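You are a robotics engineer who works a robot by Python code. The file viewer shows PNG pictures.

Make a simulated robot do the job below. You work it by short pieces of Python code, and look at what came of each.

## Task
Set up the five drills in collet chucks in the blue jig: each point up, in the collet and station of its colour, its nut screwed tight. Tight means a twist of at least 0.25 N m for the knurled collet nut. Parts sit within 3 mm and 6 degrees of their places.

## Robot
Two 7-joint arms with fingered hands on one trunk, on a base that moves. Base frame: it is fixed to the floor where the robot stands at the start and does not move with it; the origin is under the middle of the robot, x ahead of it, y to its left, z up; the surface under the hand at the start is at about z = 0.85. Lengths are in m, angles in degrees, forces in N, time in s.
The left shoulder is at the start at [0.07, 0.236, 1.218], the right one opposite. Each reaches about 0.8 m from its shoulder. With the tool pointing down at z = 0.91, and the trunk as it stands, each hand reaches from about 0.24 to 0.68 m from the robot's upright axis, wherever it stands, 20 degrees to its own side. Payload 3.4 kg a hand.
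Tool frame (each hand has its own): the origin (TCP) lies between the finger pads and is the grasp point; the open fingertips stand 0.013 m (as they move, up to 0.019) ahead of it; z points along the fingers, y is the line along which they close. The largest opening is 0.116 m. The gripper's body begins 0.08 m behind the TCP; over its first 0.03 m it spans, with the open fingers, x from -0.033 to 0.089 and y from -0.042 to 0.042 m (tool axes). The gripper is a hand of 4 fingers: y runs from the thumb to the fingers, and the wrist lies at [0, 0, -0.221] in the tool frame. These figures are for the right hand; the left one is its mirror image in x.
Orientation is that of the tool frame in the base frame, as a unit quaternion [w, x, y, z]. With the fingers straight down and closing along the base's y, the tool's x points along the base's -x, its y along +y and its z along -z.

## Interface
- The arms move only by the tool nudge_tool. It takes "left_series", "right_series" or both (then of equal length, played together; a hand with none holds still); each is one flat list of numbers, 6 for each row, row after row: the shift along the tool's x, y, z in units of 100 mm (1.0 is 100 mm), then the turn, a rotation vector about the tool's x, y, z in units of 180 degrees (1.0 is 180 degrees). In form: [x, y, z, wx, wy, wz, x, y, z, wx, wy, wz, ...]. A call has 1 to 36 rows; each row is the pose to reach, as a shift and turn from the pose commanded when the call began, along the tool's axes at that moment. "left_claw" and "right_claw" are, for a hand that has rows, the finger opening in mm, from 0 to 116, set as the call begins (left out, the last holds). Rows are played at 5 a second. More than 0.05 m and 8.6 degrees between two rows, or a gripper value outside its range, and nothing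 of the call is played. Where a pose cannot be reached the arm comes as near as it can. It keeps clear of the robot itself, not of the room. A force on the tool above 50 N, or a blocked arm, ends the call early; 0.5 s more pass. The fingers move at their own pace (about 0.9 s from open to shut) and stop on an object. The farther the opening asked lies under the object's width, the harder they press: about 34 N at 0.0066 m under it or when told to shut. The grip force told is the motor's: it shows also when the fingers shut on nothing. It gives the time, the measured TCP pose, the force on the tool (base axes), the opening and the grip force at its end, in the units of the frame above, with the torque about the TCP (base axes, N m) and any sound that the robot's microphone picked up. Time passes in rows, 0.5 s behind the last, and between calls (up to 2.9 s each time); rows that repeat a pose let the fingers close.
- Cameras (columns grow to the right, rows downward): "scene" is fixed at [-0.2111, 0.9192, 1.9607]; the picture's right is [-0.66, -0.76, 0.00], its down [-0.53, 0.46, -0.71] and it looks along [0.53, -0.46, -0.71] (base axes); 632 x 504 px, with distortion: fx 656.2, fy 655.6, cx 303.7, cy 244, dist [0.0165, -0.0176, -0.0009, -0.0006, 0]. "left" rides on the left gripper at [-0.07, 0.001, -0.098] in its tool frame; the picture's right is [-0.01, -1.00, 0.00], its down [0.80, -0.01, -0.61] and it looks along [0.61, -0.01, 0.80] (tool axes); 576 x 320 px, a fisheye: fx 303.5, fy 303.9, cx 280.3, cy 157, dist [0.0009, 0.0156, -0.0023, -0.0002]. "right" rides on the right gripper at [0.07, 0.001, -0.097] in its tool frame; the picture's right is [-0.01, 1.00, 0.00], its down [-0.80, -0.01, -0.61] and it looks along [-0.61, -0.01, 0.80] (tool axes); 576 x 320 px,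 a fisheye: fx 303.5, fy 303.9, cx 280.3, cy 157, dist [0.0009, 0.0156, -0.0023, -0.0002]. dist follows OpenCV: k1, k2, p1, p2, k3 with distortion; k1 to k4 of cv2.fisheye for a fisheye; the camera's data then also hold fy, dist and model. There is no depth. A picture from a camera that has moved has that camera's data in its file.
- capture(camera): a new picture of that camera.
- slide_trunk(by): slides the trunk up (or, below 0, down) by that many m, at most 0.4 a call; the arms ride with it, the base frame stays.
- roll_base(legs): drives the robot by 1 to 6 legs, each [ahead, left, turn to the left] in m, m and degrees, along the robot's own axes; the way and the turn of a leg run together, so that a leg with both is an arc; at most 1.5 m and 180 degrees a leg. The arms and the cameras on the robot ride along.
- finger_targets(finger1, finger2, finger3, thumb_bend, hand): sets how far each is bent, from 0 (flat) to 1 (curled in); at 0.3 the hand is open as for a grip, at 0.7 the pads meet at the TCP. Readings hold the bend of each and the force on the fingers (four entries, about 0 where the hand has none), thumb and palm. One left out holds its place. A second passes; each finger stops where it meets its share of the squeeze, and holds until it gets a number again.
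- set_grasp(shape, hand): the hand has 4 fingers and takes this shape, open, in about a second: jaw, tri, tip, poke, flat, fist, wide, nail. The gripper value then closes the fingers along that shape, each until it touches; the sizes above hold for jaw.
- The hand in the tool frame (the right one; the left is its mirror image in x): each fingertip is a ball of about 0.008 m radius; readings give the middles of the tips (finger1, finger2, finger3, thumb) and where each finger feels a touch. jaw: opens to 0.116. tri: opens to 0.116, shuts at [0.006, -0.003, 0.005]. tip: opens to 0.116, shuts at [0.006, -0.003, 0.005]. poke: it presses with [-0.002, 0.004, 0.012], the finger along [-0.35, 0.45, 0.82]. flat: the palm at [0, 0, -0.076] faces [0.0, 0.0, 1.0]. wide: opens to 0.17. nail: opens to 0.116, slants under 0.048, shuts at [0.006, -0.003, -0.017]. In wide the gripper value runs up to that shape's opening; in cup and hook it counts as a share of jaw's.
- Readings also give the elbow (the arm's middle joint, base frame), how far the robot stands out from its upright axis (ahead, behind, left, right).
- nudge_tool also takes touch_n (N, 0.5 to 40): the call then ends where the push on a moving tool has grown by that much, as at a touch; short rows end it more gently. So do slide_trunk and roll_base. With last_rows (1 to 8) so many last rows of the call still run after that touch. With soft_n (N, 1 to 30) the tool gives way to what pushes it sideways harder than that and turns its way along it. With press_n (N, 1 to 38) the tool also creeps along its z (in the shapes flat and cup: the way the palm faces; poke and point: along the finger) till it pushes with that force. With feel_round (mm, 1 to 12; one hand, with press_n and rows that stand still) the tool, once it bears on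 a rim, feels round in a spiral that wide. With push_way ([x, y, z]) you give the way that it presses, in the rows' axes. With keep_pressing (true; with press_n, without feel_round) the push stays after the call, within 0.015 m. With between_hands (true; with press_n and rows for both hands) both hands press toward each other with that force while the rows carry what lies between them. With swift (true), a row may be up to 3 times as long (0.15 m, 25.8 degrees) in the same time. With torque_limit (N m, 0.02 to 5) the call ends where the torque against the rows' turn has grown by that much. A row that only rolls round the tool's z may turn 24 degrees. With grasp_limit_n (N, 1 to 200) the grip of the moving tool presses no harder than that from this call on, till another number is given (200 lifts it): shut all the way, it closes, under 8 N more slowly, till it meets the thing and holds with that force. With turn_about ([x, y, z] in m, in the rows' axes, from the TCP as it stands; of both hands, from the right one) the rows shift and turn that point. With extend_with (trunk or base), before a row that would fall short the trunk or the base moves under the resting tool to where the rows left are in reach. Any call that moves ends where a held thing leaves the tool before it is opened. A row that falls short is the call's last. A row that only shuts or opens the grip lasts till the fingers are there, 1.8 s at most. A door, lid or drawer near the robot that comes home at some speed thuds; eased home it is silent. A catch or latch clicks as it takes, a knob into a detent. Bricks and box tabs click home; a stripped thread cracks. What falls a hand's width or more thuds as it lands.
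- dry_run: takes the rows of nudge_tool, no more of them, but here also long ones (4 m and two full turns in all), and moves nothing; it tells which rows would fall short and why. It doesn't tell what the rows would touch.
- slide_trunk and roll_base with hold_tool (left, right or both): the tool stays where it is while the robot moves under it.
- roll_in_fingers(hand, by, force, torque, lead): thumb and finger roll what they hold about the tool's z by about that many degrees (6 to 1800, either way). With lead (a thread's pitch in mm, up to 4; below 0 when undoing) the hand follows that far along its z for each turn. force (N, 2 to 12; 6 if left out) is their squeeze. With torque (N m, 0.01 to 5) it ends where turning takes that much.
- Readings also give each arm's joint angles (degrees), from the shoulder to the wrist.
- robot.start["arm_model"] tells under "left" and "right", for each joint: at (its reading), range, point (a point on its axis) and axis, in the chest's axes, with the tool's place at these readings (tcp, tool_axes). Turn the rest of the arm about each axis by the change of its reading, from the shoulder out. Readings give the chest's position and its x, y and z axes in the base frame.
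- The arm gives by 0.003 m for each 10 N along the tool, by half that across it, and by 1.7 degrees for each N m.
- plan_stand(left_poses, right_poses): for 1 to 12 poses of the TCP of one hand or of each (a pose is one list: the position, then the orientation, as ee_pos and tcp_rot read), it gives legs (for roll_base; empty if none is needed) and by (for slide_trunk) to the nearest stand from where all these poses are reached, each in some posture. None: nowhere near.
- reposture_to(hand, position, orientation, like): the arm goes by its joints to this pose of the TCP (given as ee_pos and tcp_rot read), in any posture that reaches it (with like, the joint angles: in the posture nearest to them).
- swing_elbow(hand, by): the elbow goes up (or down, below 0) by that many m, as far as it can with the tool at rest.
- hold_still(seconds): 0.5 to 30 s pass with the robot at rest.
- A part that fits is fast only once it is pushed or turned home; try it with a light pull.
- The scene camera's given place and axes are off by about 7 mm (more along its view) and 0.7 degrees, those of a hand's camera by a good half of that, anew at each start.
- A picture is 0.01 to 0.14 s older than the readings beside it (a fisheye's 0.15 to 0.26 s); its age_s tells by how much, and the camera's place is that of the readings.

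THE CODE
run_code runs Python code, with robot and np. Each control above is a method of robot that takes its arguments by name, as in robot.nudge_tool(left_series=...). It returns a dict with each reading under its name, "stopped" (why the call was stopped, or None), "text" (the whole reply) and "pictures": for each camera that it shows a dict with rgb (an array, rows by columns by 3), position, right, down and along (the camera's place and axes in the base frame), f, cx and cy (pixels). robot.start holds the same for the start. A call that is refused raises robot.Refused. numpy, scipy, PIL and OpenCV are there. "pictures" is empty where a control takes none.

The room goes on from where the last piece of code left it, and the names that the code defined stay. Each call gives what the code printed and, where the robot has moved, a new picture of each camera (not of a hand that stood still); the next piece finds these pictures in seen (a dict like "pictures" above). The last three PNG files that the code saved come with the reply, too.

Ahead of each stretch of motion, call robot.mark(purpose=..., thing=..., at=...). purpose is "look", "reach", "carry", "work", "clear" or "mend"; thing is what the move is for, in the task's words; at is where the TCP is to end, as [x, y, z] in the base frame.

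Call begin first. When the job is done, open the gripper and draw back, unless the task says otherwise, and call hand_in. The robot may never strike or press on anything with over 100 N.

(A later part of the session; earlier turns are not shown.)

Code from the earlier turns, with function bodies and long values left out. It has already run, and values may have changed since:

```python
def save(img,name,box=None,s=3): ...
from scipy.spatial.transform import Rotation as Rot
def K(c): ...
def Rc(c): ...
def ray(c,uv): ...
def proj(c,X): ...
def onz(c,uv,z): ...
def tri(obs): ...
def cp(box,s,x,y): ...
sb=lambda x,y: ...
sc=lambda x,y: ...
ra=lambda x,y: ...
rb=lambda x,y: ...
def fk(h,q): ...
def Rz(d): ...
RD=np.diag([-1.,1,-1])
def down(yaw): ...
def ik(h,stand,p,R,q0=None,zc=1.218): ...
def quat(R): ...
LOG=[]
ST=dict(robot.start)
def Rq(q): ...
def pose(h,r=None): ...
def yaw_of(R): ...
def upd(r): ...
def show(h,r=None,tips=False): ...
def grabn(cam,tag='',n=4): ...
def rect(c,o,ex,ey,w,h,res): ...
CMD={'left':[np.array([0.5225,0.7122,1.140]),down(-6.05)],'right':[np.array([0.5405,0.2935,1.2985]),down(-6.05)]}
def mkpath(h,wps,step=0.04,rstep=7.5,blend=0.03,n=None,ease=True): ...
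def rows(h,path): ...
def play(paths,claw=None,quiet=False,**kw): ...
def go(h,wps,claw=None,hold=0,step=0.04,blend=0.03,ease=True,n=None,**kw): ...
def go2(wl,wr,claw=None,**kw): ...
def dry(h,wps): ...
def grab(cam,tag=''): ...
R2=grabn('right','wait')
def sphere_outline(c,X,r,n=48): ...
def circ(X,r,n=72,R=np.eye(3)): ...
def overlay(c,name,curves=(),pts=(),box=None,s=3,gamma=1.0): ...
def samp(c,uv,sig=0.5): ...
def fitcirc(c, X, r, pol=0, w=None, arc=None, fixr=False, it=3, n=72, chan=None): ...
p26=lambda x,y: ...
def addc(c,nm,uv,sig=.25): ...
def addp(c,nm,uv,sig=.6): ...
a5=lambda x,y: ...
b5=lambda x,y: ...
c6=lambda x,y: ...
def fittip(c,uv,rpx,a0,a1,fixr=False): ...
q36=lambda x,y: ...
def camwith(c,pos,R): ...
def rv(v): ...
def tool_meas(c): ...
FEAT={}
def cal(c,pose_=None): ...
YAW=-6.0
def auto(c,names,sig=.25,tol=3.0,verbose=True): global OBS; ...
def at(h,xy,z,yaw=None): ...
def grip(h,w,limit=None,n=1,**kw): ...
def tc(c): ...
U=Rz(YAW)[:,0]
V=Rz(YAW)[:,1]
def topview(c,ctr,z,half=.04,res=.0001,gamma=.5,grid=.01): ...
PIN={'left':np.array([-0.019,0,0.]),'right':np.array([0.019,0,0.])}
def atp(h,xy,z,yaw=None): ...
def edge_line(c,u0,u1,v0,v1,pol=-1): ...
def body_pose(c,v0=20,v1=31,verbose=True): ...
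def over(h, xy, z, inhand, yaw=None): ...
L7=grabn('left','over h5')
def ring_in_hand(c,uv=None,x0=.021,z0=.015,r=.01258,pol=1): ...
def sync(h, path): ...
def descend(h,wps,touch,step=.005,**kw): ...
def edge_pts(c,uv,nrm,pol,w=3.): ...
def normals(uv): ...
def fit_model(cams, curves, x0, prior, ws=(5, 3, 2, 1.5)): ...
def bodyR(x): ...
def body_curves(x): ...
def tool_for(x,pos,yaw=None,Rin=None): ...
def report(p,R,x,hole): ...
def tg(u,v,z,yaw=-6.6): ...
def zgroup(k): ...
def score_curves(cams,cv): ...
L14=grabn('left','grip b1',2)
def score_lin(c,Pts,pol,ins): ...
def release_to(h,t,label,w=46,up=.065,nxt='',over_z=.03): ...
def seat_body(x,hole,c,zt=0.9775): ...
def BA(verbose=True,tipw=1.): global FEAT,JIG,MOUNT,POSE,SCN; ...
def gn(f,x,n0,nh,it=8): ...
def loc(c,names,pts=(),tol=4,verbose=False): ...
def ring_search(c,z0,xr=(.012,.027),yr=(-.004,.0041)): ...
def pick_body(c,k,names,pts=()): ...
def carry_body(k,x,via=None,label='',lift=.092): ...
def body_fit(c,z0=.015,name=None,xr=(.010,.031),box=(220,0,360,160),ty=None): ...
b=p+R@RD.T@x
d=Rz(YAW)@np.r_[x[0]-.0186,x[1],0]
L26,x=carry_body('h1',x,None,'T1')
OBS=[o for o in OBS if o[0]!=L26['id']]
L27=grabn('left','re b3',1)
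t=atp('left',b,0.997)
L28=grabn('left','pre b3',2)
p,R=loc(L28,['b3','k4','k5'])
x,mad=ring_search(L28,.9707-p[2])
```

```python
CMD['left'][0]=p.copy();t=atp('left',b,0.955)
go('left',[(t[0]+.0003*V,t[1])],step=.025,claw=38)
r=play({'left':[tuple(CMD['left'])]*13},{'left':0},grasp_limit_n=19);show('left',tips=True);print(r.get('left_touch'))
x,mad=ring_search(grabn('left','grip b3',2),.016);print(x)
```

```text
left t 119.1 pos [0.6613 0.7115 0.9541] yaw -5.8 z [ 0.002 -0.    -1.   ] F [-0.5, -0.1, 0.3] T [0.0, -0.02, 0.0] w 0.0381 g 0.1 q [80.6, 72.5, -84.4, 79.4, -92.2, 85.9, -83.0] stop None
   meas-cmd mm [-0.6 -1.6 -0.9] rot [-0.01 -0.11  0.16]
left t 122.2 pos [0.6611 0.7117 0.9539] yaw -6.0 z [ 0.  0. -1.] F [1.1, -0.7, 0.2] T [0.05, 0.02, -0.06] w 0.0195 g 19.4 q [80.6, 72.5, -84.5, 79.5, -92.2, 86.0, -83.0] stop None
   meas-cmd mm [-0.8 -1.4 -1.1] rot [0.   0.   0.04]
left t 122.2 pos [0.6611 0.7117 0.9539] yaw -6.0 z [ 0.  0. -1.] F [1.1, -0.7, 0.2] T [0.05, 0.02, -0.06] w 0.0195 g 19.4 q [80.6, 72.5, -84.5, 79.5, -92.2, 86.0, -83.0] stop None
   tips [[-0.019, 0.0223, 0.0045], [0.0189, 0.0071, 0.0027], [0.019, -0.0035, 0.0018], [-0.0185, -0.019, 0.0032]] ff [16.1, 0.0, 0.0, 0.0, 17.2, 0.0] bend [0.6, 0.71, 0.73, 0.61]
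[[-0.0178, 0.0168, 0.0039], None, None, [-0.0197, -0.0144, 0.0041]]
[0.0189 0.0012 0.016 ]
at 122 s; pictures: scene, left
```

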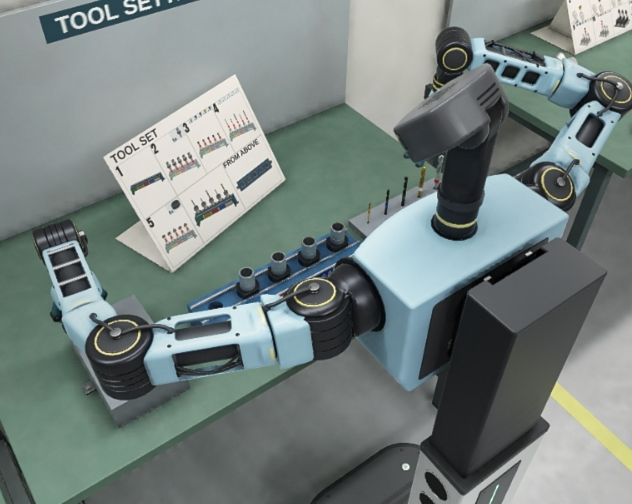

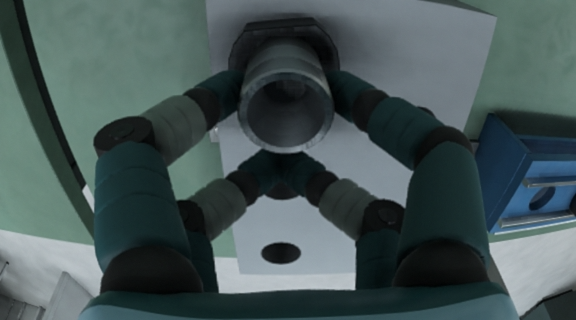

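```python
p,R=CMD['left'];t=over('left',FEAT['h1'],1.034,(x[0],x[1]),YAW-4)
robot.mark(purpose='carry',thing='chuck body to station T1',at=list(t[0]))
pre=[(p+[0,0,dz],R) for dz in(.002,.006,.013)]
CMD['left']=[p+[0,0,.013],R];path=mkpath('left',[(p+[0,0,.093],R,.022),t],step=.03);CMD['left']=[p,R]
r=play({'left':pre+path+[path[-1]]});show('left',tips=True)
if not r['stopped']:
    L29=grabn('left','over h1',2);save(L29['rgb'],'b.png',None,2.6);p,R=loc(L29,['B2','B3','B4','k1','k2','k5'])
    overlay(L29,'a.png',box=(220,0,360,160),s=6,gamma=.6)
```

```text
left t 126.5 pos [0.5396 0.4901 1.0345] yaw -10.1 z [ 0.004  0.002 -1.   ] F [-0.5, 0.3, -6.3] T [-0.01, 0.09, -0.01] w 0.0191 g 18.9 q [89.5, 69.5, -81.0, 125.7, -85.6, 96.9, -37.6] stop None
   meas-cmd mm [ 1.3 -1.9  0.5] rot [ 0.09 -0.24 -0.1 ]
left t 126.5 pos [0.5396 0.4901 1.0345] yaw -10.1 z [ 0.004  0.002 -1.   ] F [-0.5, 0.3, -6.3] T [-0.01, 0.09, -0.01] w 0.0191 g 18.9 q [89.5, 69.5, -81.0, 125.7, -85.6, 96.9, -37.6] stop None
   tips [[-0.019, 0.0223, 0.0045], [0.0189, 0.0071, 0.0027], [0.019, -0.0035, 0.0018], [-0.0179, -0.0186, 0.0042]] ff [16.0, 0.1, 0.0, 0.0, 16.0, 0.1] bend [0.61, 0.71, 0.73, 0.61]
loc ['B2', 'B3', 'k2', 'k5'] [0.5387 0.4921 1.0337] vs cmd [ 0.3  0.1 -0.3] [ 0.15 -0.21 -0.  ]
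at 127 s; pictures: scene, left, b.png, a.png
```

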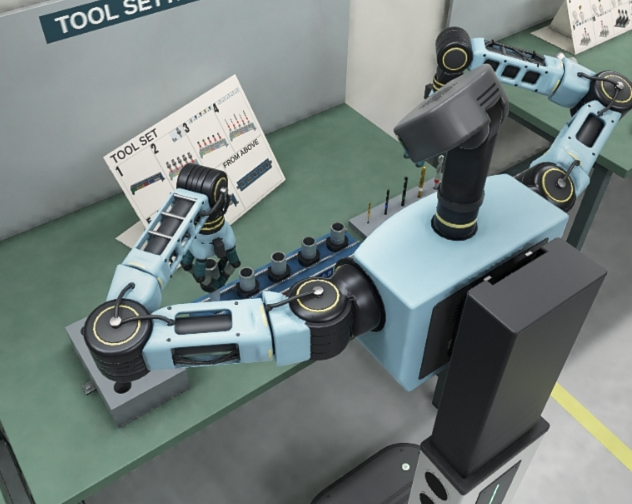

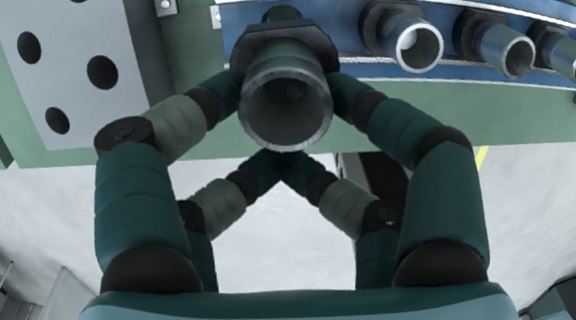

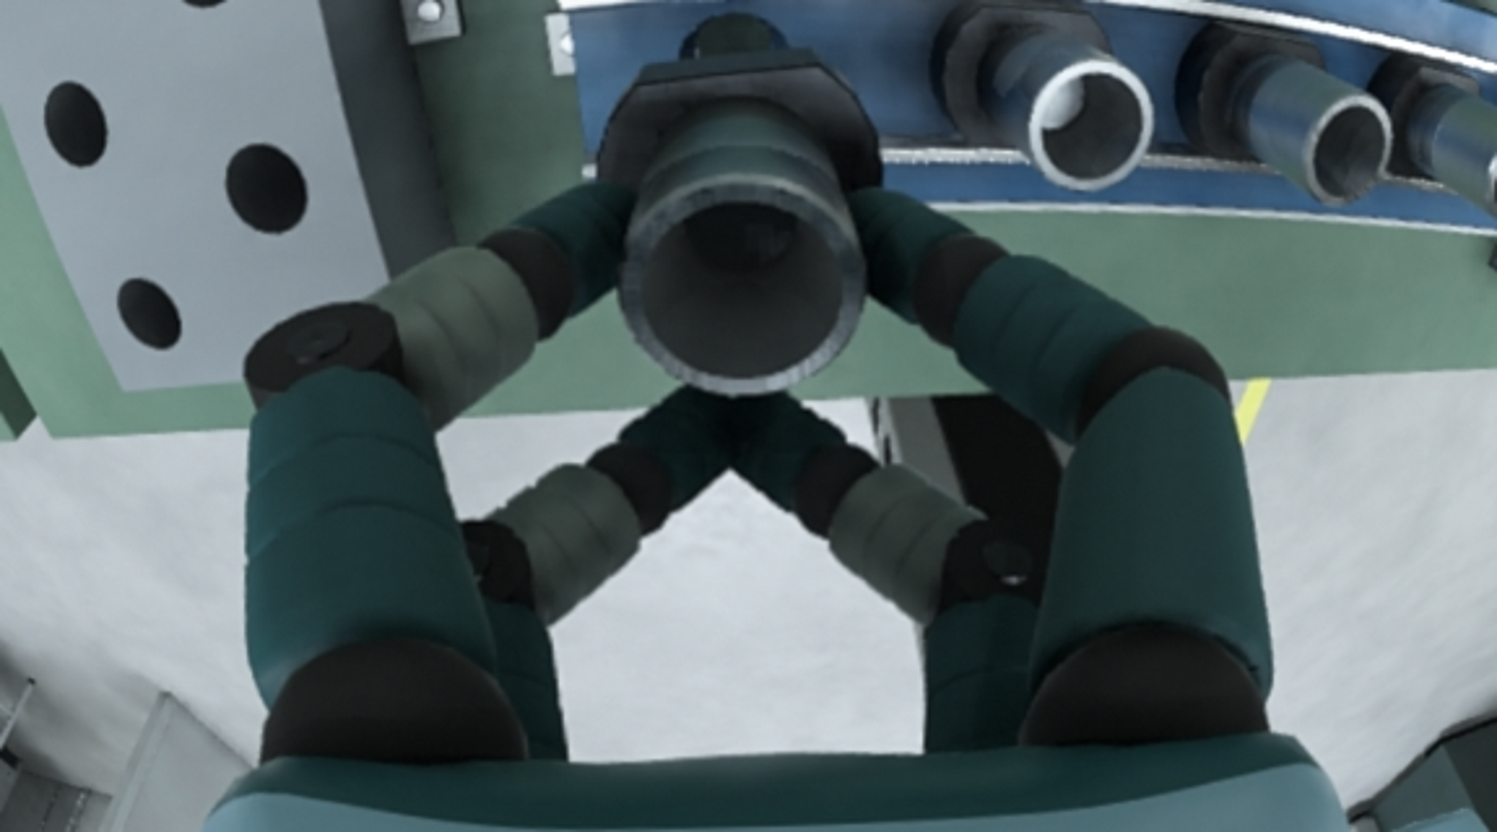

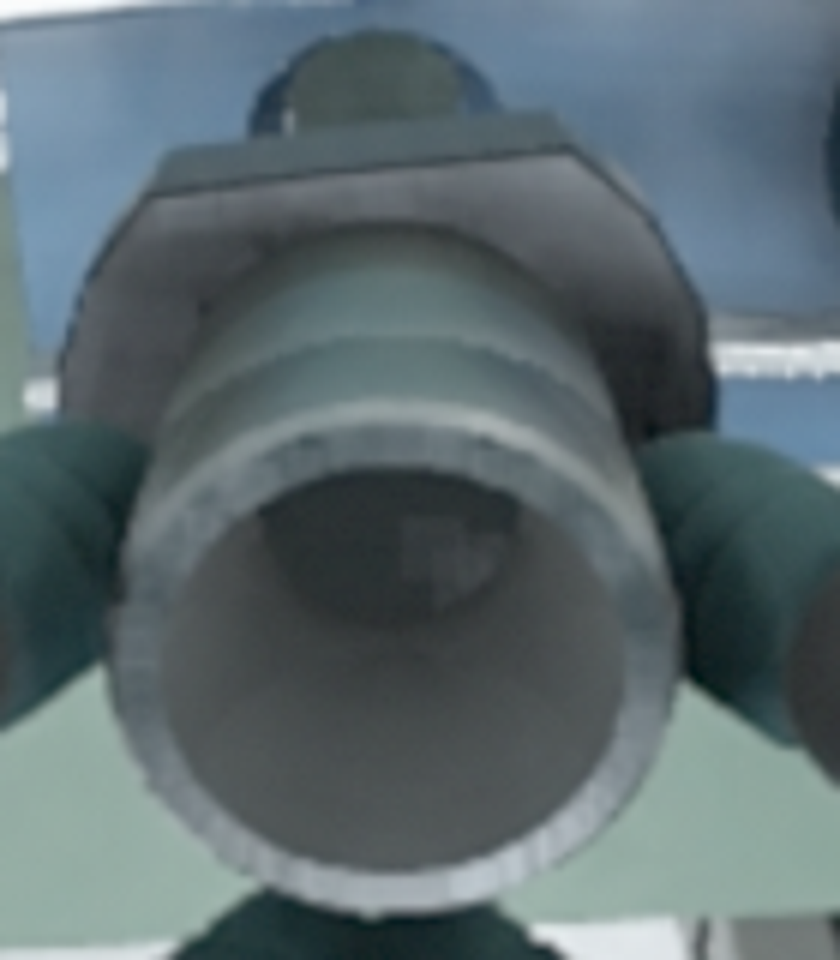

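```python
X,_=ring_search(L29,.016);cc=tc(L29)
Q=onz(cc,np.array([cp((220,0),6,152,198),cp((220,0),6,570,151)]),.016-.0435);d=Q[0]-Q[1];yw=-np.degrees(np.arctan2(d[0],d[1]))
x,mad,cv=fit_model([cc],lambda x:[(a,b_,0 if i!=2 else -1,d_) for i,(a,b_,_,d_) in enumerate(body_curves(x))],np.r_[X,0,.3,yw],[.005,.003,.0003,3,5,3],(1.5,1.5,1.5));print(x,yw,mad)
x[4]-=.35
overlay(L29,'a.png',cv,box=(220,0,360,160),s=5,gamma=.6)
top,Rb=report(p,R,x,FEAT['h1'])
assert abs(x[4])<2 and abs(x[5]-yw)<1.5
r=seat_body(x,FEAT['h1'],L29);show('left',tips=True)
L30=grabn('left','in h1',2)
```

```text
[ 0.0201  0.0013  0.0164 -0.4636  1.2176  2.9117] 7.398754307003353 0.1413949992988431
  depth 0 [  1.5   0.1 129.5]
  depth 0.057 [ 0.8 -0.2 72.5]
  depth 0.076 [ 0.5 -0.3 53.5]
  depth 0.105 [ 0.2 -0.4 24.5]
  depth 0.12 [ 0.  -0.5  9.5]
Traceback (most recent call last):
  File "code65", line 8, in <module>
    assert abs(x[4])<2 and abs(x[5]-yw)<1.5
           ^^^^^^^^^^^^^^^^^^^^^^^^^^^^^^^^
AssertionError
at 127 s; pictures: a.png
```

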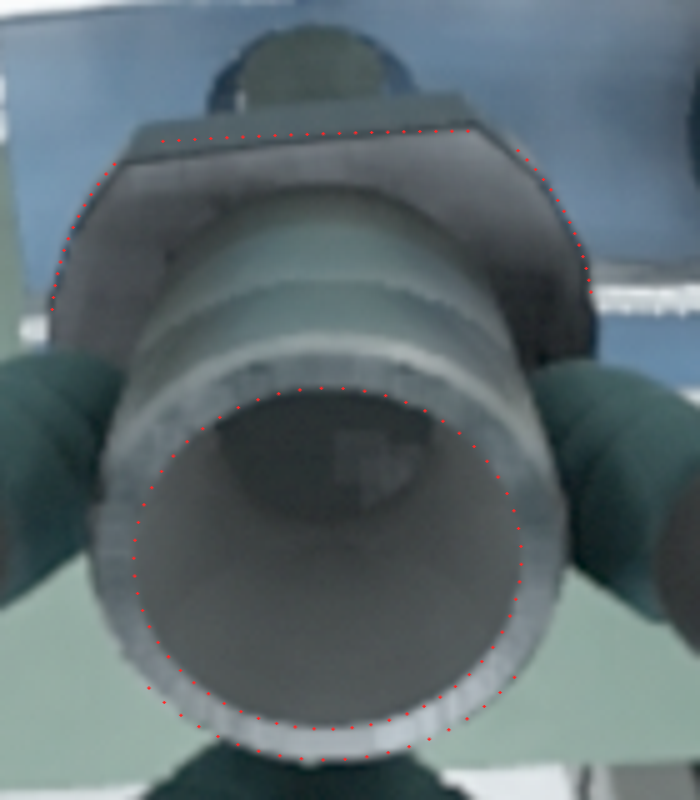

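```python
m=Q.mean(0)-X;n_=Rz(yw)[:,0];off=m[:2]-.0188*n_[:2];print(off*1000)
x=np.r_[X,np.degrees(off[1]/.0435)*.5,-np.degrees(off[0]/.0435),yw];print(x)
top,Rb=report(p,R,x,FEAT['h1'])
assert abs(x[4])<2.5 and abs(x[3])<1.5
r=seat_body(x,FEAT['h1'],L29);show('left',tips=True)
L30=grabn('left','in h1',2)
```

```text
[-0.9713 -0.5135]
[ 0.0198  0.0012  0.016  -0.3382  1.2793  7.3988]
  depth 0 [  1.1   0.  129.1]
  depth 0.057 [ 0.1 -0.2 72.1]
  depth 0.076 [-0.3 -0.3 53.1]
  depth 0.105 [-0.8 -0.4 24.1]
  depth 0.12 [-1.1 -0.5  9.1]
left t 127.7 pos [0.5381 0.4937 0.9871] yaw -13.3 z [ 0.004 -0.002 -1.   ] F [-0.8, -0.2, -5.6] T [0.02, 0.09, 0.02] w 0.0191 g 19.2 q [83.8, 70.6, -84.2, 126.1, -91.8, 90.9, -41.9] stop None
   meas-cmd mm [-1.5  0.2  0.7] rot [-0.14 -0.21  0.07]
left t 129.4 pos [0.539  0.4917 0.9604] yaw -13.2 z [ 0.008 -0.003 -1.   ] F [0.9, 1.2, 2.2] T [0.03, -0.07, 0.01] w 0.0191 g 18.8 q [80.7, 70.5, -86.0, 126.0, -95.8, 87.6, -41.7] stop None
   meas-cmd mm [ 0.8 -1.7  3. ] rot [-0.17 -0.44  0.19]
left t 129.4 pos [0.539  0.4917 0.9604] yaw -13.2 z [ 0.008 -0.003 -1.   ] F [0.9, 1.2, 2.2] T [0.03, -0.07, 0.01] w 0.0191 g 18.8 q [80.7, 70.5, -86.0, 126.0, -95.8, 87.6, -41.7] stop None
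   tips [[-0.019, 0.0223, 0.0045], [0.0189, 0.0071, 0.0027], [0.019, -0.0035, 0.0018], [-0.0179, -0.0186, 0.0042]] ff [18.2, 0.0, 0.0, 0.1, 16.6, 0.1] bend [0.61, 0.71, 0.73, 0.61]
at 129 s; pictures: scene, left
```

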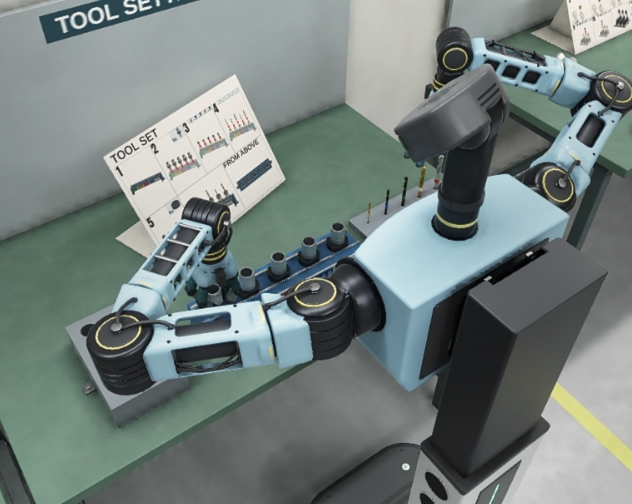

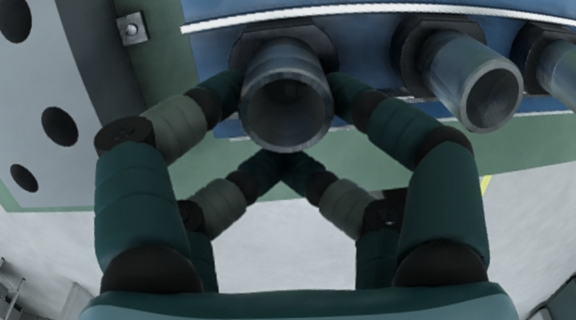

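```python
p,R=loc(L30,['B2','k2','k5']);X,_=ring_search(L30,.0165);print('top',(p+R@RD.T@X-FEAT['h1'])*1000)
CMD['left'][0]=np.r_[p[:2],p[2]-.003]
BA()
cc=tc(L14)
for nm,uv in(('knuckle centre',(125,133)),('knuckle outer',(94,143)),('prox outer',(96,215)),('distal joint',(203,105)),('base',(145,270))):
    d=ray(cc,uv);t_=(.019-cc['position'][0])/d[0];print(nm,(cc['position']+t_*d)*1000)
for B_ in [(0.16,0.43,0),(0.15,0.44,0),(0.16,0.45,-3)]:
  print(B_)
  for n,p_ in [('dred',FEAT['drb']+.019*U),('n1',FEAT['n1']),('n5',FEAT['n5']),('T1',FEAT['h1']+.019*U),('T5',FEAT['h5'])]:
    print(n,[ik('right',B_,[p_[0],p_[1],z],down(-6),q0=[90,60,-90,100,95,-85,-40]) for z in (0.885 if n[0]!='T' else 0.98,1.13)])
```

```text
loc ['B2', 'k2', 'k5'] [0.5378 0.493  0.9606] vs cmd [-0.4 -0.4  3.1] [-0.2  -0.46  0.05]
top [-0.1143 -0.4829 56.5854]
cost 65.39588527945466 790 tip [0.008  0.0004]
left [ 1.8238  3.7503 -3.5769] [ 0.3639  0.4695 -0.2662] sd [0.6 0.3 1.3]
right [ 3.7746  0.086  -5.9802] [ 0.2094 -0.0133 -0.3615] sd [0.7 0.4 1.2]
scene [ 0.2211  1.0551 -5.5268] [-0.125  -0.1998 -0.2181] sd [4.2 3.2 3.9]
[(0, 'b1', array([-0.1,  1. ])), (4, 'h4', array([0. , 0.8])), (35, 'blkB', array([-1., -0.]))]
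knuckle centre [19.     53.3524 25.9022]
knuckle outer [19.     62.9251 31.3652]
prox outer [19.     46.7974 60.927 ]
distal joint [19.     30.1024  8.419 ]
base [19.     29.3597 73.9592]
(0.16, 0.43, 0)
dred [(array([  56.,   79.,  -70.,   61.,   91.,  -75., -103.]), 0.0, 40), (array([ 123.,   77., -105.,   59.,   87., -108., -104.]), 0.0, 7)]
n1 [(array([ 22., 106., -53., 132.,  80., -58., -49.]), 0.0, 12), (array([ 41., 122., -24., 130., 121., -90., -62.]), 0.0, 14)]
n5 [(array([  48.,  107.,  -80.,   90.,  103.,  -60., -103.]), 0.0, 40), (array([  37.,  122.,  -42.,   88.,  115.,  -91., -107.]), 0.0, 24)]
T1 [(array([ 96.,   5., -99.,  87.,  96., -82.,  -3.]), 0.0, 28), (array([116.,   4., -97.,  81., 117., -90.,  -9.]), 0.0, 25)]
T5 [(array([ 91.,  72., -95., 130.,  88., -87., -27.]), 0.0, 14), (array([ 126.,   68., -103.,  123.,  113., -100.,  -28.]), 0.0, 15)]
(0.15, 0.44, 0)
dred [(array([  60.,   75.,  -73.,   54.,   91.,  -76., -106.]), 0.0, 39), (array([ 122.,   73., -107.,   51.,   88., -106., -107.]), 0.0, 9)]
n1 [(array([ 21., 105., -51., 129.,  82., -59., -52.]), 0.0, 15), (array([ 38., 121., -23., 127., 120., -90., -64.]), 0.0, 17)]
n5 [(array([  47.,  104.,  -79.,   85.,  103.,  -61., -105.]), 0.0, 43), (array([  33.,  121.,  -39.,   84.,  116.,  -91., -109.]), 0.0, 24)]
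T1 [(array([ 96.,   7., -99.,  87.,  96., -82.,  -5.]), 0.0, 30), (array([116.,   5., -97.,  81., 117., -90., -10.]), 0.0, 25)]
T5 [(array([ 91.,  73., -94., 127.,  88., -87., -29.]), 0.0, 17), (array([ 126.,   68., -104.,  121.,  111., -100.,  -31.]), 0.0, 15)]
(0.16, 0.45, -3)
dred [(array([  64.,   71.,  -75.,   51.,   90.,  -77., -108.]), 0.0, 38), (array([ 120.,   68., -108.,   47.,   91., -105., -110.]), 0.0, 10)]
n1 [(array([ 14., 103., -43., 128.,  82., -60., -54.]), 0.0, 16), (array([ 33., 120., -19., 126., 120., -89., -65.]), 0.0, 18)]
n5 [(array([  44.,  100.,  -73.,   83.,  102.,  -63., -106.]), 0.0, 47), (array([  25.,  119.,  -32.,   81.,  116.,  -91., -110.]), 0.0, 24)]
T1 [(array([ 96.,   5., -99.,  88.,  96., -82.,  -5.]), 0.0, 28), (array([117.,   4., -96.,  81., 117., -90., -11.]), 0.0, 25)]
T5 [(array([ 92.,  70., -95., 126.,  88., -87., -31.]), 0.0, 18), (array([ 126.,   66., -104.,  120.,  112.,  -99.,  -33.]), 0.0, 16)]
at 129 s; pictures: none, as the robot has not moved
```

```python
Apose=np.array([0.1305,0.2834,-6.0]);Bpose=np.array([0.157,0.44,-1.0])
def AtoB(p,R,A=Apose,B=Bpose):
    D=Rz(B[2]-A[2]);return D@(p-[A[0],A[1],0])+[B[0],B[1],0],D@R
camp=FEAT['h1']*[1,1,0]+.27*V-.075*U+[0,0,1.17]
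aim=FEAT['h3']-camp;az=np.degrees(np.arctan2(aim[1],aim[0]));yawL=az+180
Rl=down(yawL)@Rot.from_euler('y',20,degrees=True).as_matrix()
pl=camp-Rl@MOUNT['left'][0];print(yawL,pl,Rl[:,2])
cc=cal(L30,(pl,Rl));print([proj(cc,np.r_[FEAT['h%d'%i][:2],.987]) for i in range(1,6)])
pa,Ra=AtoB(pl,Rl,Bpose,Apose);print(pa)
p,R=CMD['left'];w=[(p+[0,0,.07],R,.03),(pa,Ra)]
print(dry('left',w));print(len(mkpath('left',w)),ik('left',Apose,pa,Ra,q0=ST['left_joint angles']))
```

```text
94.06064292609784 [0.5216 0.6674 1.0977] [ 0.0242 -0.3412 -0.9397]
[array([300.7212, 151.3829]), array([286.4181, 183.3349]), array([276.1603, 206.0383]), array([268.5428, 222.8007]), array([262.7008, 235.5979])]
[0.5135 0.4781 1.0977]
every row is in reach
left fingertips at the last pose, as now bent (base frame): [[0.492, 0.495, 1.087], [0.507, 0.459, 1.101], [0.517, 0.459, 1.102], [0.533, 0.493, 1.087]]
22 (array([ 99.,  83., -82., 127., -66.,  87.,  52.]), 0.0, 17)
at 129 s; pictures: scene
```

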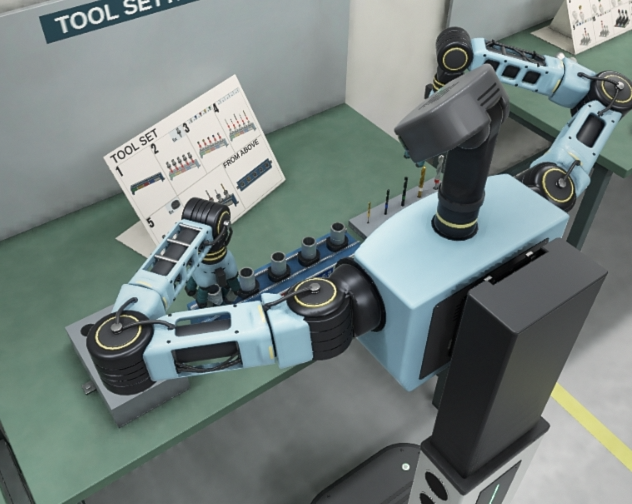

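```python
robot.mark(purpose='clear',thing='chuck body in T1',at=list(pa))
p,R=CMD['left'];play({'left':[(p+[0,0,.001],R)]*2},{'left':54},quiet=True)
r=go('left',[(p+[0,0,.07],R,.03),(pa,Ra)])
robot.mark(purpose='reach',thing='collets',at=list(AtoB(*CMD['right'])[0]))
d=Rz(-Apose[2]-(Bpose[2]-Apose[2])/2)@np.r_[Bpose[:2]-Apose[:2],0];print(d)
r=upd(robot.roll_base(legs=[[float(d[0]),float(d[1]),float(Bpose[2]-Apose[2])]]));print(r['robot x, y, heading'],r['stopped']);show('left');show('right')
Bact=np.array(r['robot x, y, heading'])
for h in CMD: CMD[h]=list(AtoB(*CMD[h],Apose,Bact));print(h,(pose(h)[0]-CMD[h][0])*1000)
L31=grabn('left','parked');R9=grabn('right','B')
save(L31['rgb'],'a.png',None,2.6);save(R9['rgb'],'b.png',None,2.6)
```

```text
left t 136.9 pos [0.5143 0.4768 1.0958] yaw 89.2 z [ 0.002 -0.339 -0.941] F [0.4, 0.2, 0.3] T [0.0, 0.01, 0.01] w 0.0542 g 0.0 q [88.8, 81.8, -69.9, 127.8, -66.8, 88.6, 54.0] stop None
   meas-cmd mm [ 0.8 -1.3 -1.9] rot [ 0.21 -0.4   0.1 ]
[0.0169 0.1579 0.    ]
[0.1567, 0.4385, -1.2] None
left t 139.1 pos [0.5235 0.6655 1.096 ] yaw 94.2 z [ 0.03 -0.34 -0.94] F [-0.7, 0.0, -0.5] T [0.01, -0.03, 0.01] w 0.0542 g 0.1 q [88.7, 81.9, -69.9, 127.7, -66.8, 88.6, 53.9] stop None
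right t 139.1 pos [0.5136 0.1426 1.1208] yaw -1.0 z [-0.002  0.    -1.   ] F [-0.4, 0.1, -0.2] T [0.0, 0.01, 0.01] w 0.1157 g 0.1 q [123.9, 75.7, -100.5, 123.7, 109.5, -103.9, -40.4] stop None
left [ 1.4185  0.8995 -1.7053]
right [ 1.6258  0.812  -1.3   ]
at 139 s; pictures: scene, right, left, a.png, b.png
```

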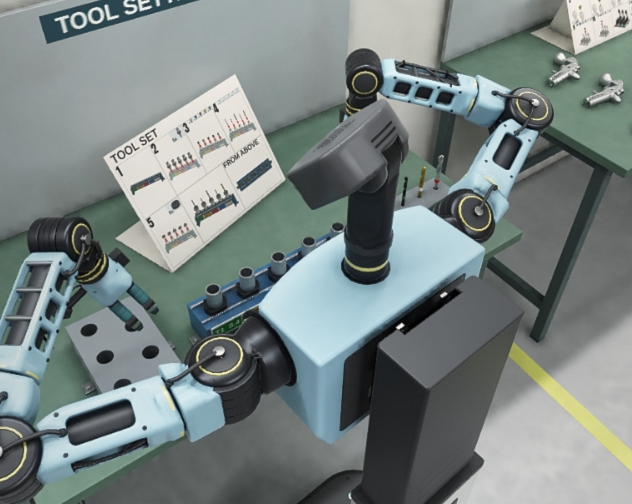

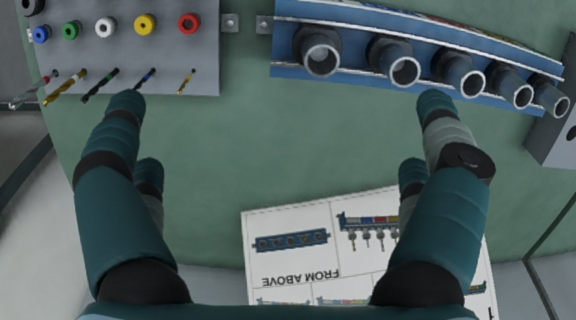

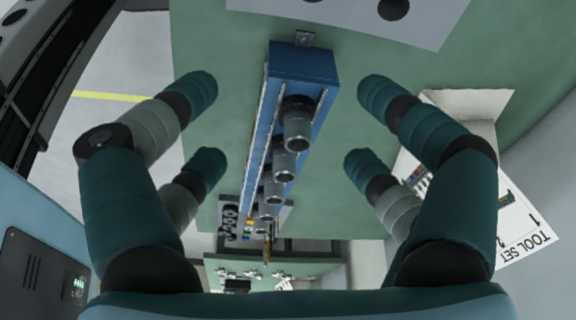

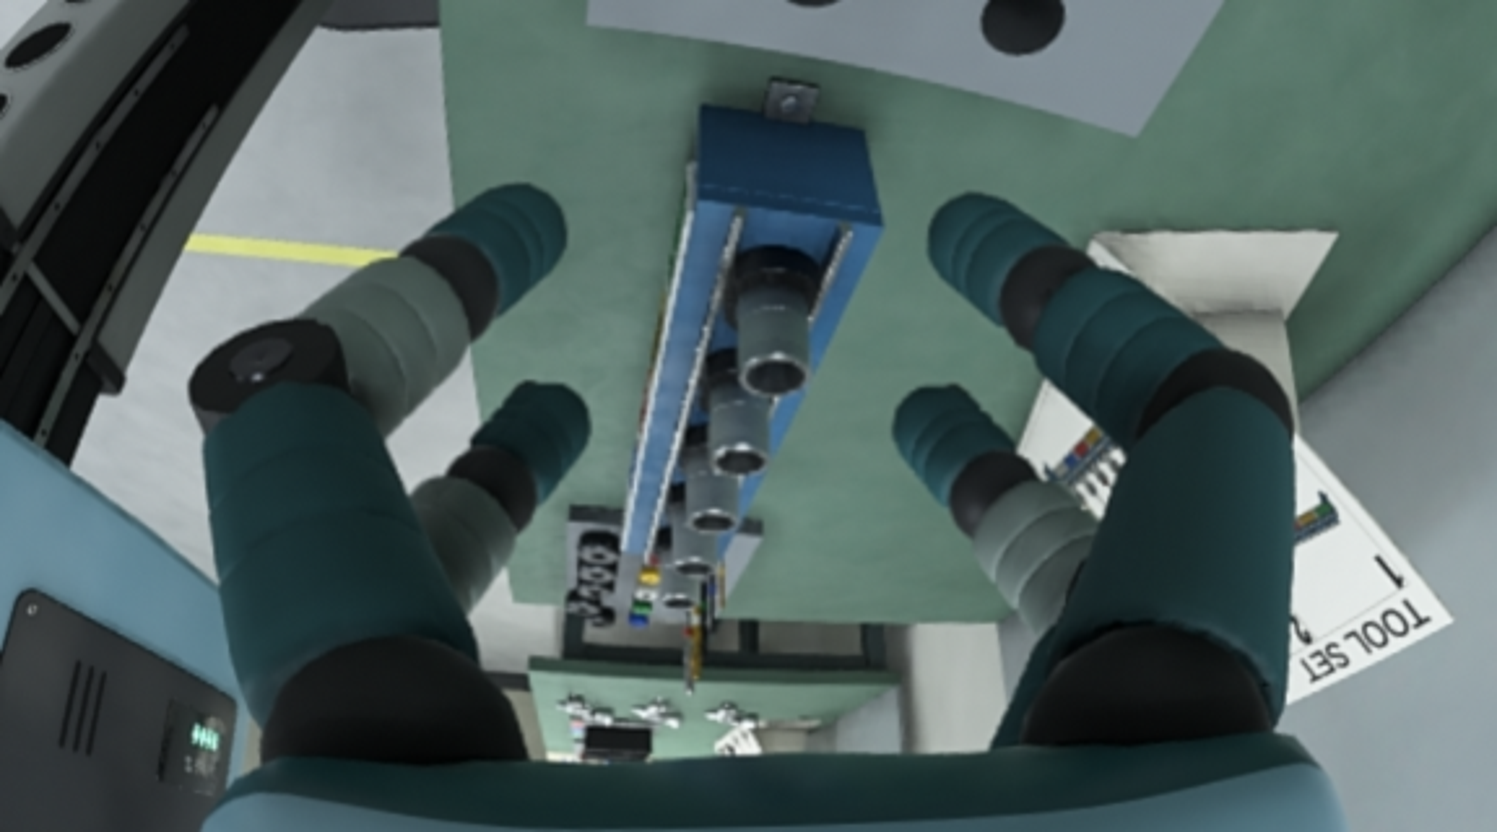

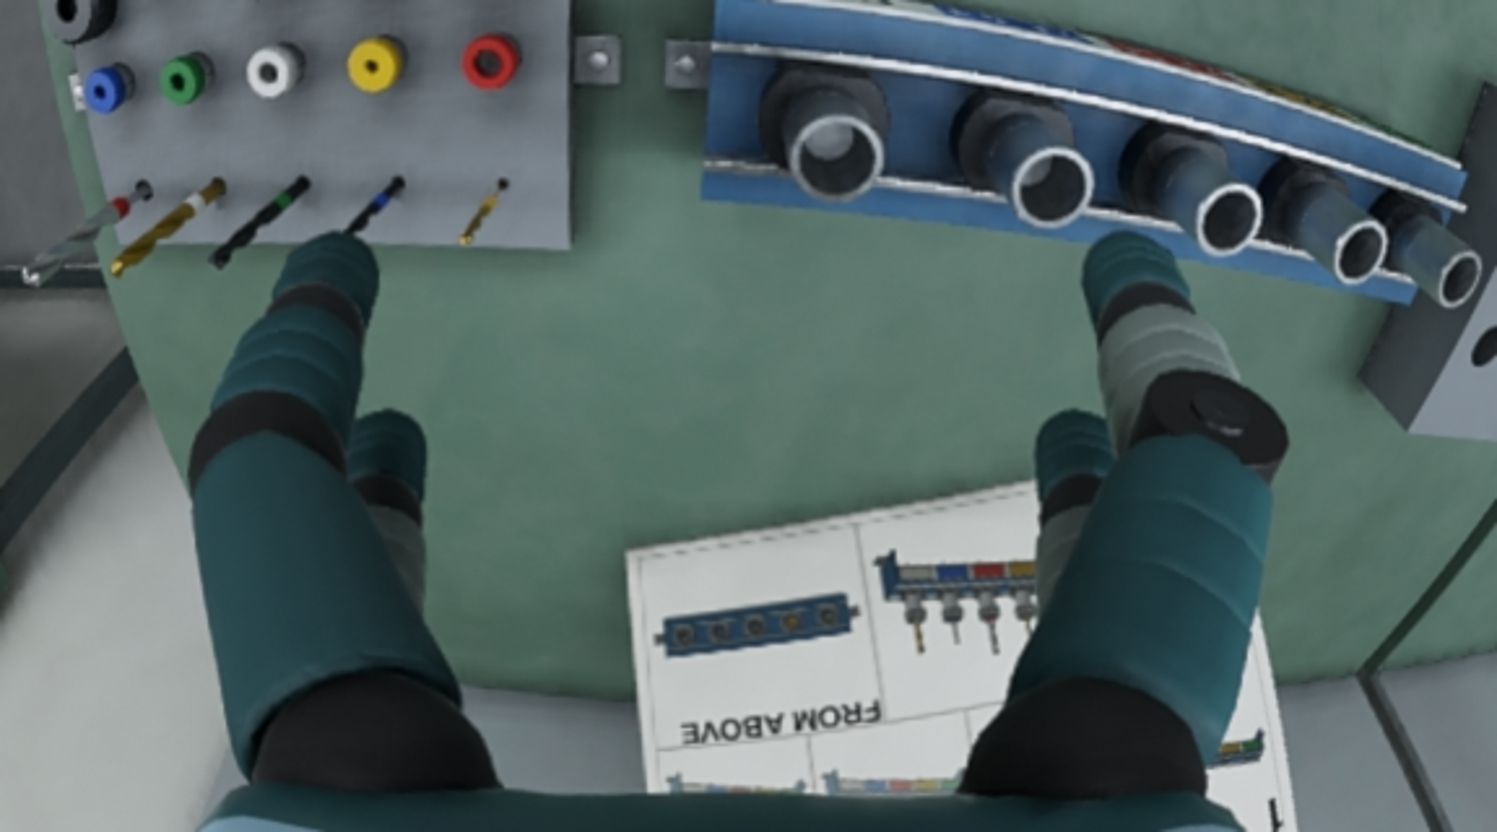

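```python
FEAT['B1']=np.r_[FEAT['h1'][:2],FEAT['B5'][2]]
p,R=loc(R9,['B1','B2','B3','B4','B5','c_red','c_yel','c_wh','c_gr','c_bl'],[('sTl',p26(599,60)),('sJr',p26(686,64)),('trayA',p26(571,249)),('blkA',p26(1407,431))],verbose=True)
p,R=loc(L31,['B1','B2','B3','k1'],[('sJl',p26(792,101)),('blkA',p26(1138,136)),('blkB',p26(587,24)),('jigA',p26(882,224))],verbose=True)
BA()
for c in(R9,L31): print((POSE[c['id']][0]-c['cp'])*1000,np.degrees(Rot.from_matrix(POSE[c['id']][1]@c['cR'].T).as_rotvec()))
for k in sorted(FEAT):
    if k[0] in 'Bcnhd': print(k,FEAT[k])
c=cal(L7);save(L7['rgb'],'a.png',(395,0,576,125),8)
for k in('c_red','c_yel'): print(k,fitcirc(cal(R2),FEAT[k],.0124,0)['r'])
```

```text
B1 d mm [-0.1  0. ] r 12.24 mad 0.11 n 72
   B2 d mm [-0.   0.3] r 12.38 mad 0.08 n 72
   B3 d mm [0.  0.1] r 12.42 mad 0.08 n 72
   B4 d mm [-0.  -0.3] r 12.55 mad 0.07 n 72
   B5 d mm [ 0.1 -0.1] r 12.65 mad 0.12 n 72
   c_red d mm [0.1 0.4] r 6.74 mad 0.13 n 72
   c_yel d mm [-0.1  0. ] r 2.87 mad 0.12 n 72
   c_wh d mm [-0.1 -0. ] r 5.15 mad 0.09 n 72
   c_gr d mm [-0.1 -0.1] r 4.50 mad 0.10 n 72
   c_bl d mm [-0.2 -0.1] r 3.75 mad 0.13 n 72
loc ['B1', 'B2', 'B3', 'B4', 'B5', 'c_red', 'c_yel', 'c_wh', 'c_gr', 'c_bl'] [0.5132 0.1445 1.1222] vs cmd [1.2 2.7 0.1] [-0.12  0.02  0.19]
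   B1 d mm [ 0.  -0.4] r 12.56 mad 0.15 n 71
   B2 d mm [0.2 0.3] r 11.91 mad 0.15 n 70
   B3 d mm [-0.2  1.1] r 11.54 mad 0.25 n 72
   k1 d mm [-0.2 -0.3] r 16.28 mad 0.09 n 46
loc ['B1', 'B2', 'B3', 'k1'] [0.5234 0.6663 1.097 ] vs cmd [ 1.3  1.7 -0.7] [ 0.21 -0.27  0.35]
cost 71.88294448239003 848 tip [0.008  0.0002]
left [ 1.3561  3.6564 -4.0236] [ 0.3604  0.5767 -0.266 ] sd [0.5 0.3 1.1]
right [ 3.8503  0.1736 -6.2019] [ 0.2185 -0.0749 -0.355 ] sd [0.6 0.4 1.1]
scene [ 0.1     0.7797 -5.2291] [-0.1221 -0.2163 -0.2158] sd [4.1 3.1 3.9]
[(0, 'trayA', array([-1. , -0.4])), (0, 'b1', array([-0.1,  1. ])), (4, 'h4', array([-0. ,  0.8])), (35, 'blkB', array([-0.9, -0. ]))]
[1.1255 2.4435 0.2275] [-0.1127  0.0174  0.1778]
[ 1.3474  1.1808 -1.0314] [ 0.2264 -0.2774  0.3488]
B1 [0.5571 0.4895 0.9776]
B2 [0.5494 0.4118 0.9776]
B3 [0.541  0.3346 0.9776]
B4 [0.5337 0.2563 0.9776]
B5 [0.5257 0.1789 0.9776]
c_bl [ 0.4835 -0.1853  0.8869]
c_gr [ 0.4891 -0.1296  0.8869]
c_red [0.5061 0.0379 0.8869]
c_wh [ 0.4948 -0.0735  0.8869]
c_yel [ 0.5004 -0.0177  0.8869]
dbb [ 0.5649 -0.0244  0.8683]
dbt [ 0.5649 -0.0246  0.9455]
dgb [ 0.5594 -0.0801  0.8683]
dgt [ 0.5597 -0.0793  0.9577]
drb [ 0.5485 -0.1923  0.8683]
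drt [ 0.5468 -0.1895  0.9729]
dwb [ 0.5537 -0.1362  0.8683]
dwt [ 0.5538 -0.1356  0.9645]
dyb [0.5712 0.0312 0.8683]
dyt [0.5712 0.0316 0.9333]
h1 [0.5571 0.4896 0.9213]
h2 [0.5492 0.412  0.9213]
h3 [0.5413 0.3344 0.9213]
h4 [0.5335 0.2568 0.9213]
h5 [0.5257 0.1792 0.9213]
n1 [0.4496 0.0439 0.8885]
n2 [ 0.4439 -0.012   0.8885]
n3 [ 0.4382 -0.0678  0.8885]
n4 [ 0.4197 -0.1322  0.8885]
n5 [ 0.4337 -0.1925  0.8885]
c_red 0.012476775345943245
c_yel 0.011767898870848722
at 139 s; pictures: a.png
```

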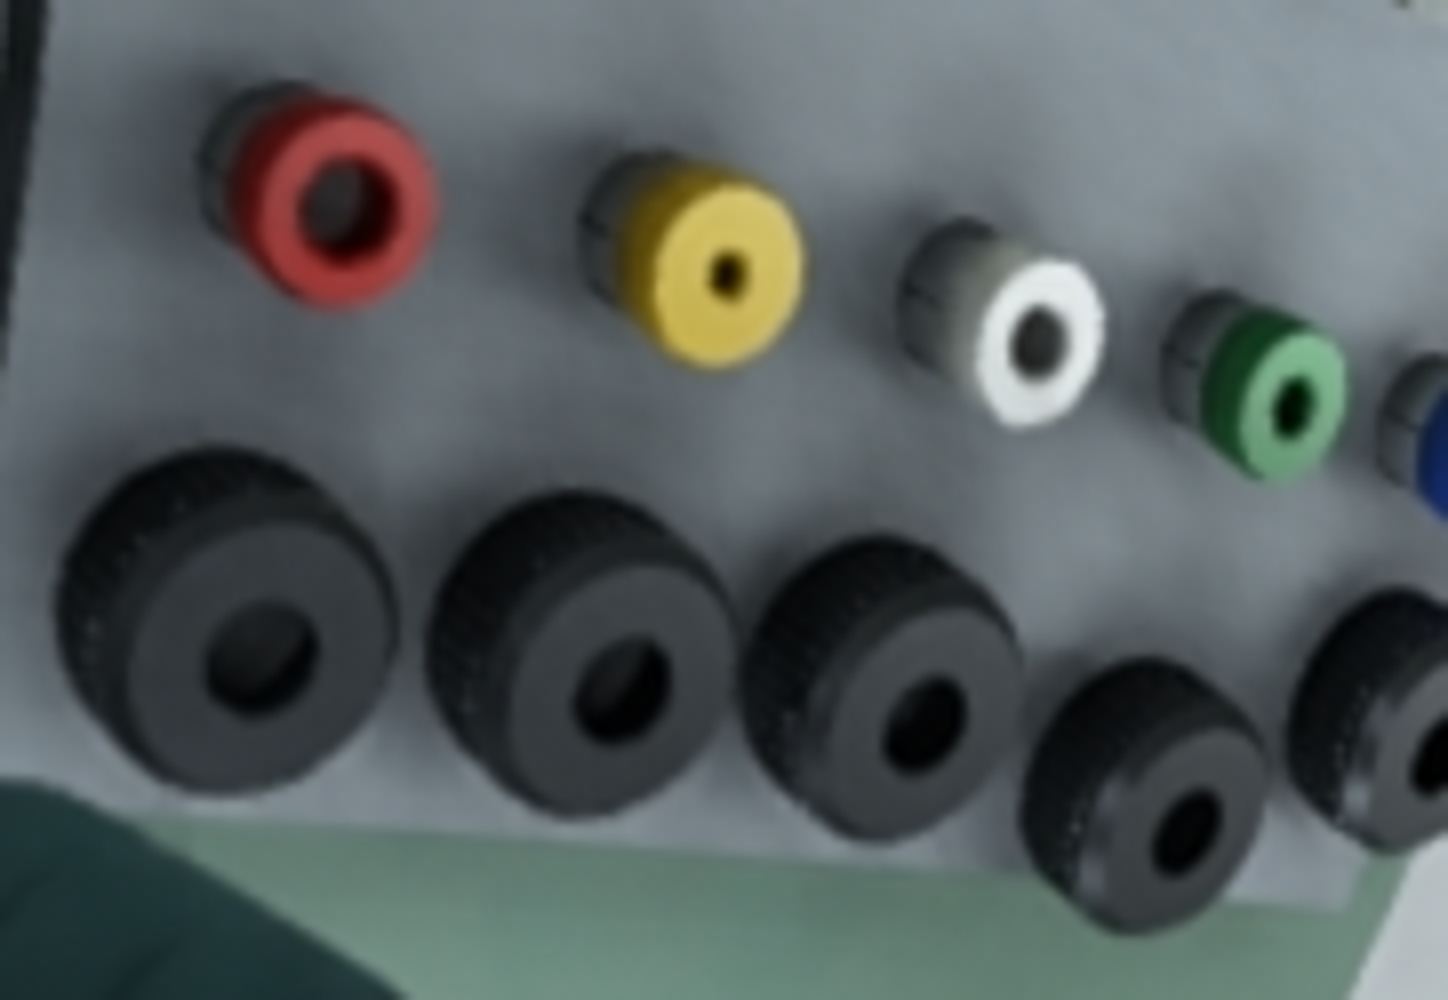

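```python
CMD['right']=[POSE[R9['id']][0].copy(),down(yaw_of(POSE[R9['id']][1]))]
CMD['left']=[POSE[L31['id']][0].copy(),POSE[L31['id']][1].copy()]
PIN['right']=np.array([0.019,0,0.])
t=atp('right',FEAT['c_red'],0.915)
robot.mark(purpose='reach',thing='red collet',at=list(atp('right',FEAT['c_red'],0.887)[0]))
w=[(t[0]+[0,0,.06],t[1],.05),t];print(dry('right',w))
r=go('right',w,claw=34,hold=2);show('right',tips=True)
R10=grabn('right','pre c_red',3);save(R10['rgb'],'a.png',None,2.6)
p,R=loc(R10,['c_red','c_yel','c_wh','c_gr'],verbose=True)
```

```text
every row is in reach
right fingertips at the last pose, as now bent (base frame): [[0.513, 0.103, 0.91], [0.551, 0.099, 0.91], [0.537, -0.032, 0.91], [0.499, -0.028, 0.91]]
right t 141.3 pos [0.5236 0.034  0.9159] yaw -6.2 z [-0.    -0.002 -1.   ] F [-0.7, 0.4, 1.2] T [-0.02, 0.0, -0.02] w 0.034 g 0.0 q [99.6, 89.8, -113.8, 116.7, 83.3, -77.2, -57.4] stop None
   meas-cmd mm [-1.4 -1.9  0.9] rot [-0.11  0.01 -0.19]
right t 141.3 pos [0.5236 0.034  0.9159] yaw -6.2 z [-0.    -0.002 -1.   ] F [-0.7, 0.4, 1.2] T [-0.02, 0.0, -0.02] w 0.034 g 0.0 q [99.6, 89.8, -113.8, 116.7, 83.3, -77.2, -57.4] stop None
   tips [[0.0191, 0.0243, 0.0037], [-0.0196, 0.0243, 0.0034], [-0.0191, -0.0238, 0.0037], [0.0184, -0.0253, 0.0037]] ff [0.0, 0.0, 0.1, 0.0, 0.0, 0.0] bend [0.59, 0.59, 0.59, 0.58]
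   c_red d mm [-0.1  0. ] r 6.62 mad 0.19 n 58
   c_yel d mm [-0.  -0.2] r 3.06 mad 0.16 n 67
   c_wh d mm [0.1 0.4] r 5.09 mad 0.07 n 69
   c_gr d mm [ 0.2 -0.5] r 5.20 mad 0.09 n 58
loc ['c_red', 'c_yel', 'c_wh', 'c_gr'] [0.523  0.0342 0.9159] vs cmd [-2.1 -1.6  0.9] [-0.13 -0.09 -0.17]
at 141 s; pictures: scene, right, a.png
```

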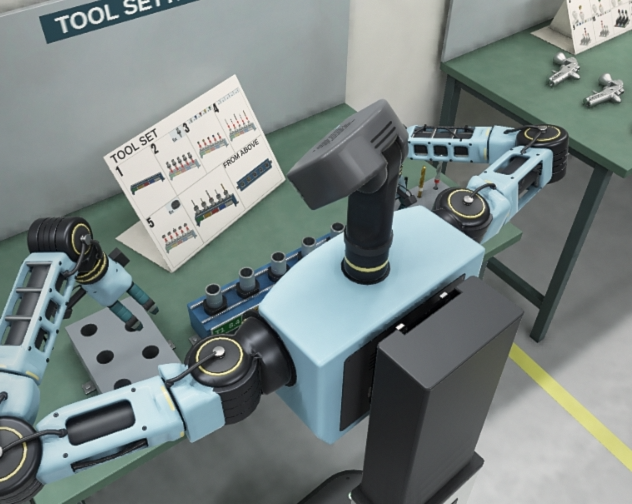

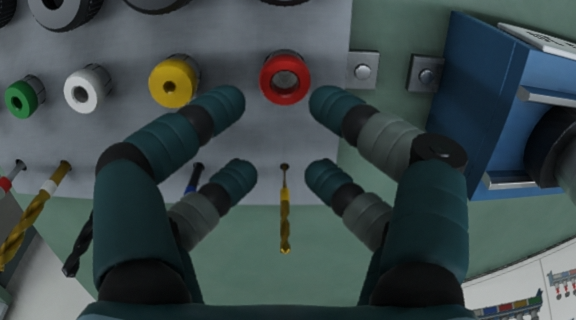

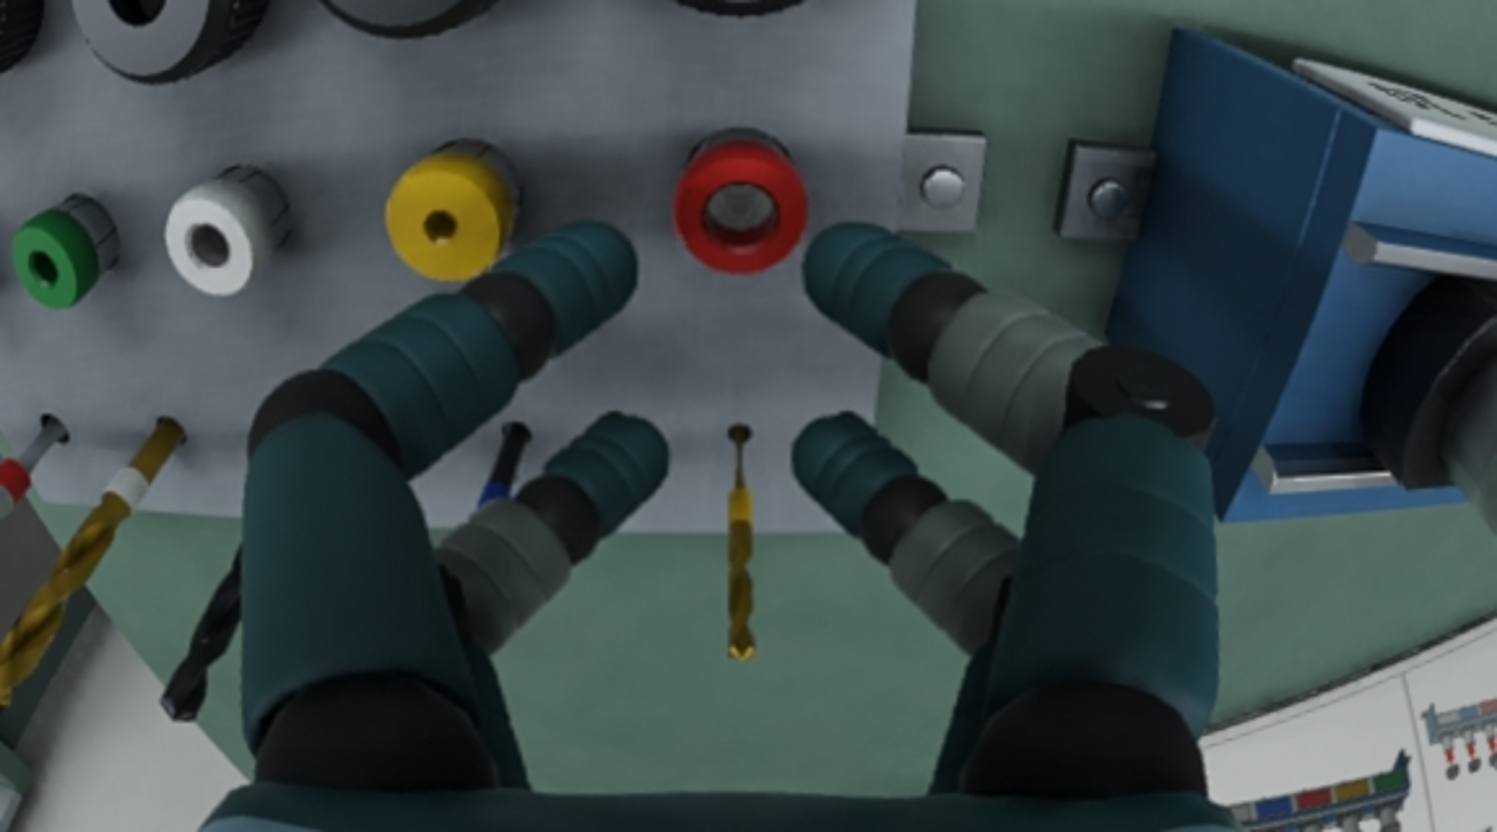

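```python
overlay(R10,'a.png',box=(255,150,315,265),s=9,gamma=.8);overlay(R10,'b.png',box=(0,145,110,285),s=8,gamma=.8);overlay(R10,'c.png',box=(140,35,330,120),s=8,gamma=.7);
```

```text
at 141 s; pictures: a.png, b.png, c.png
```

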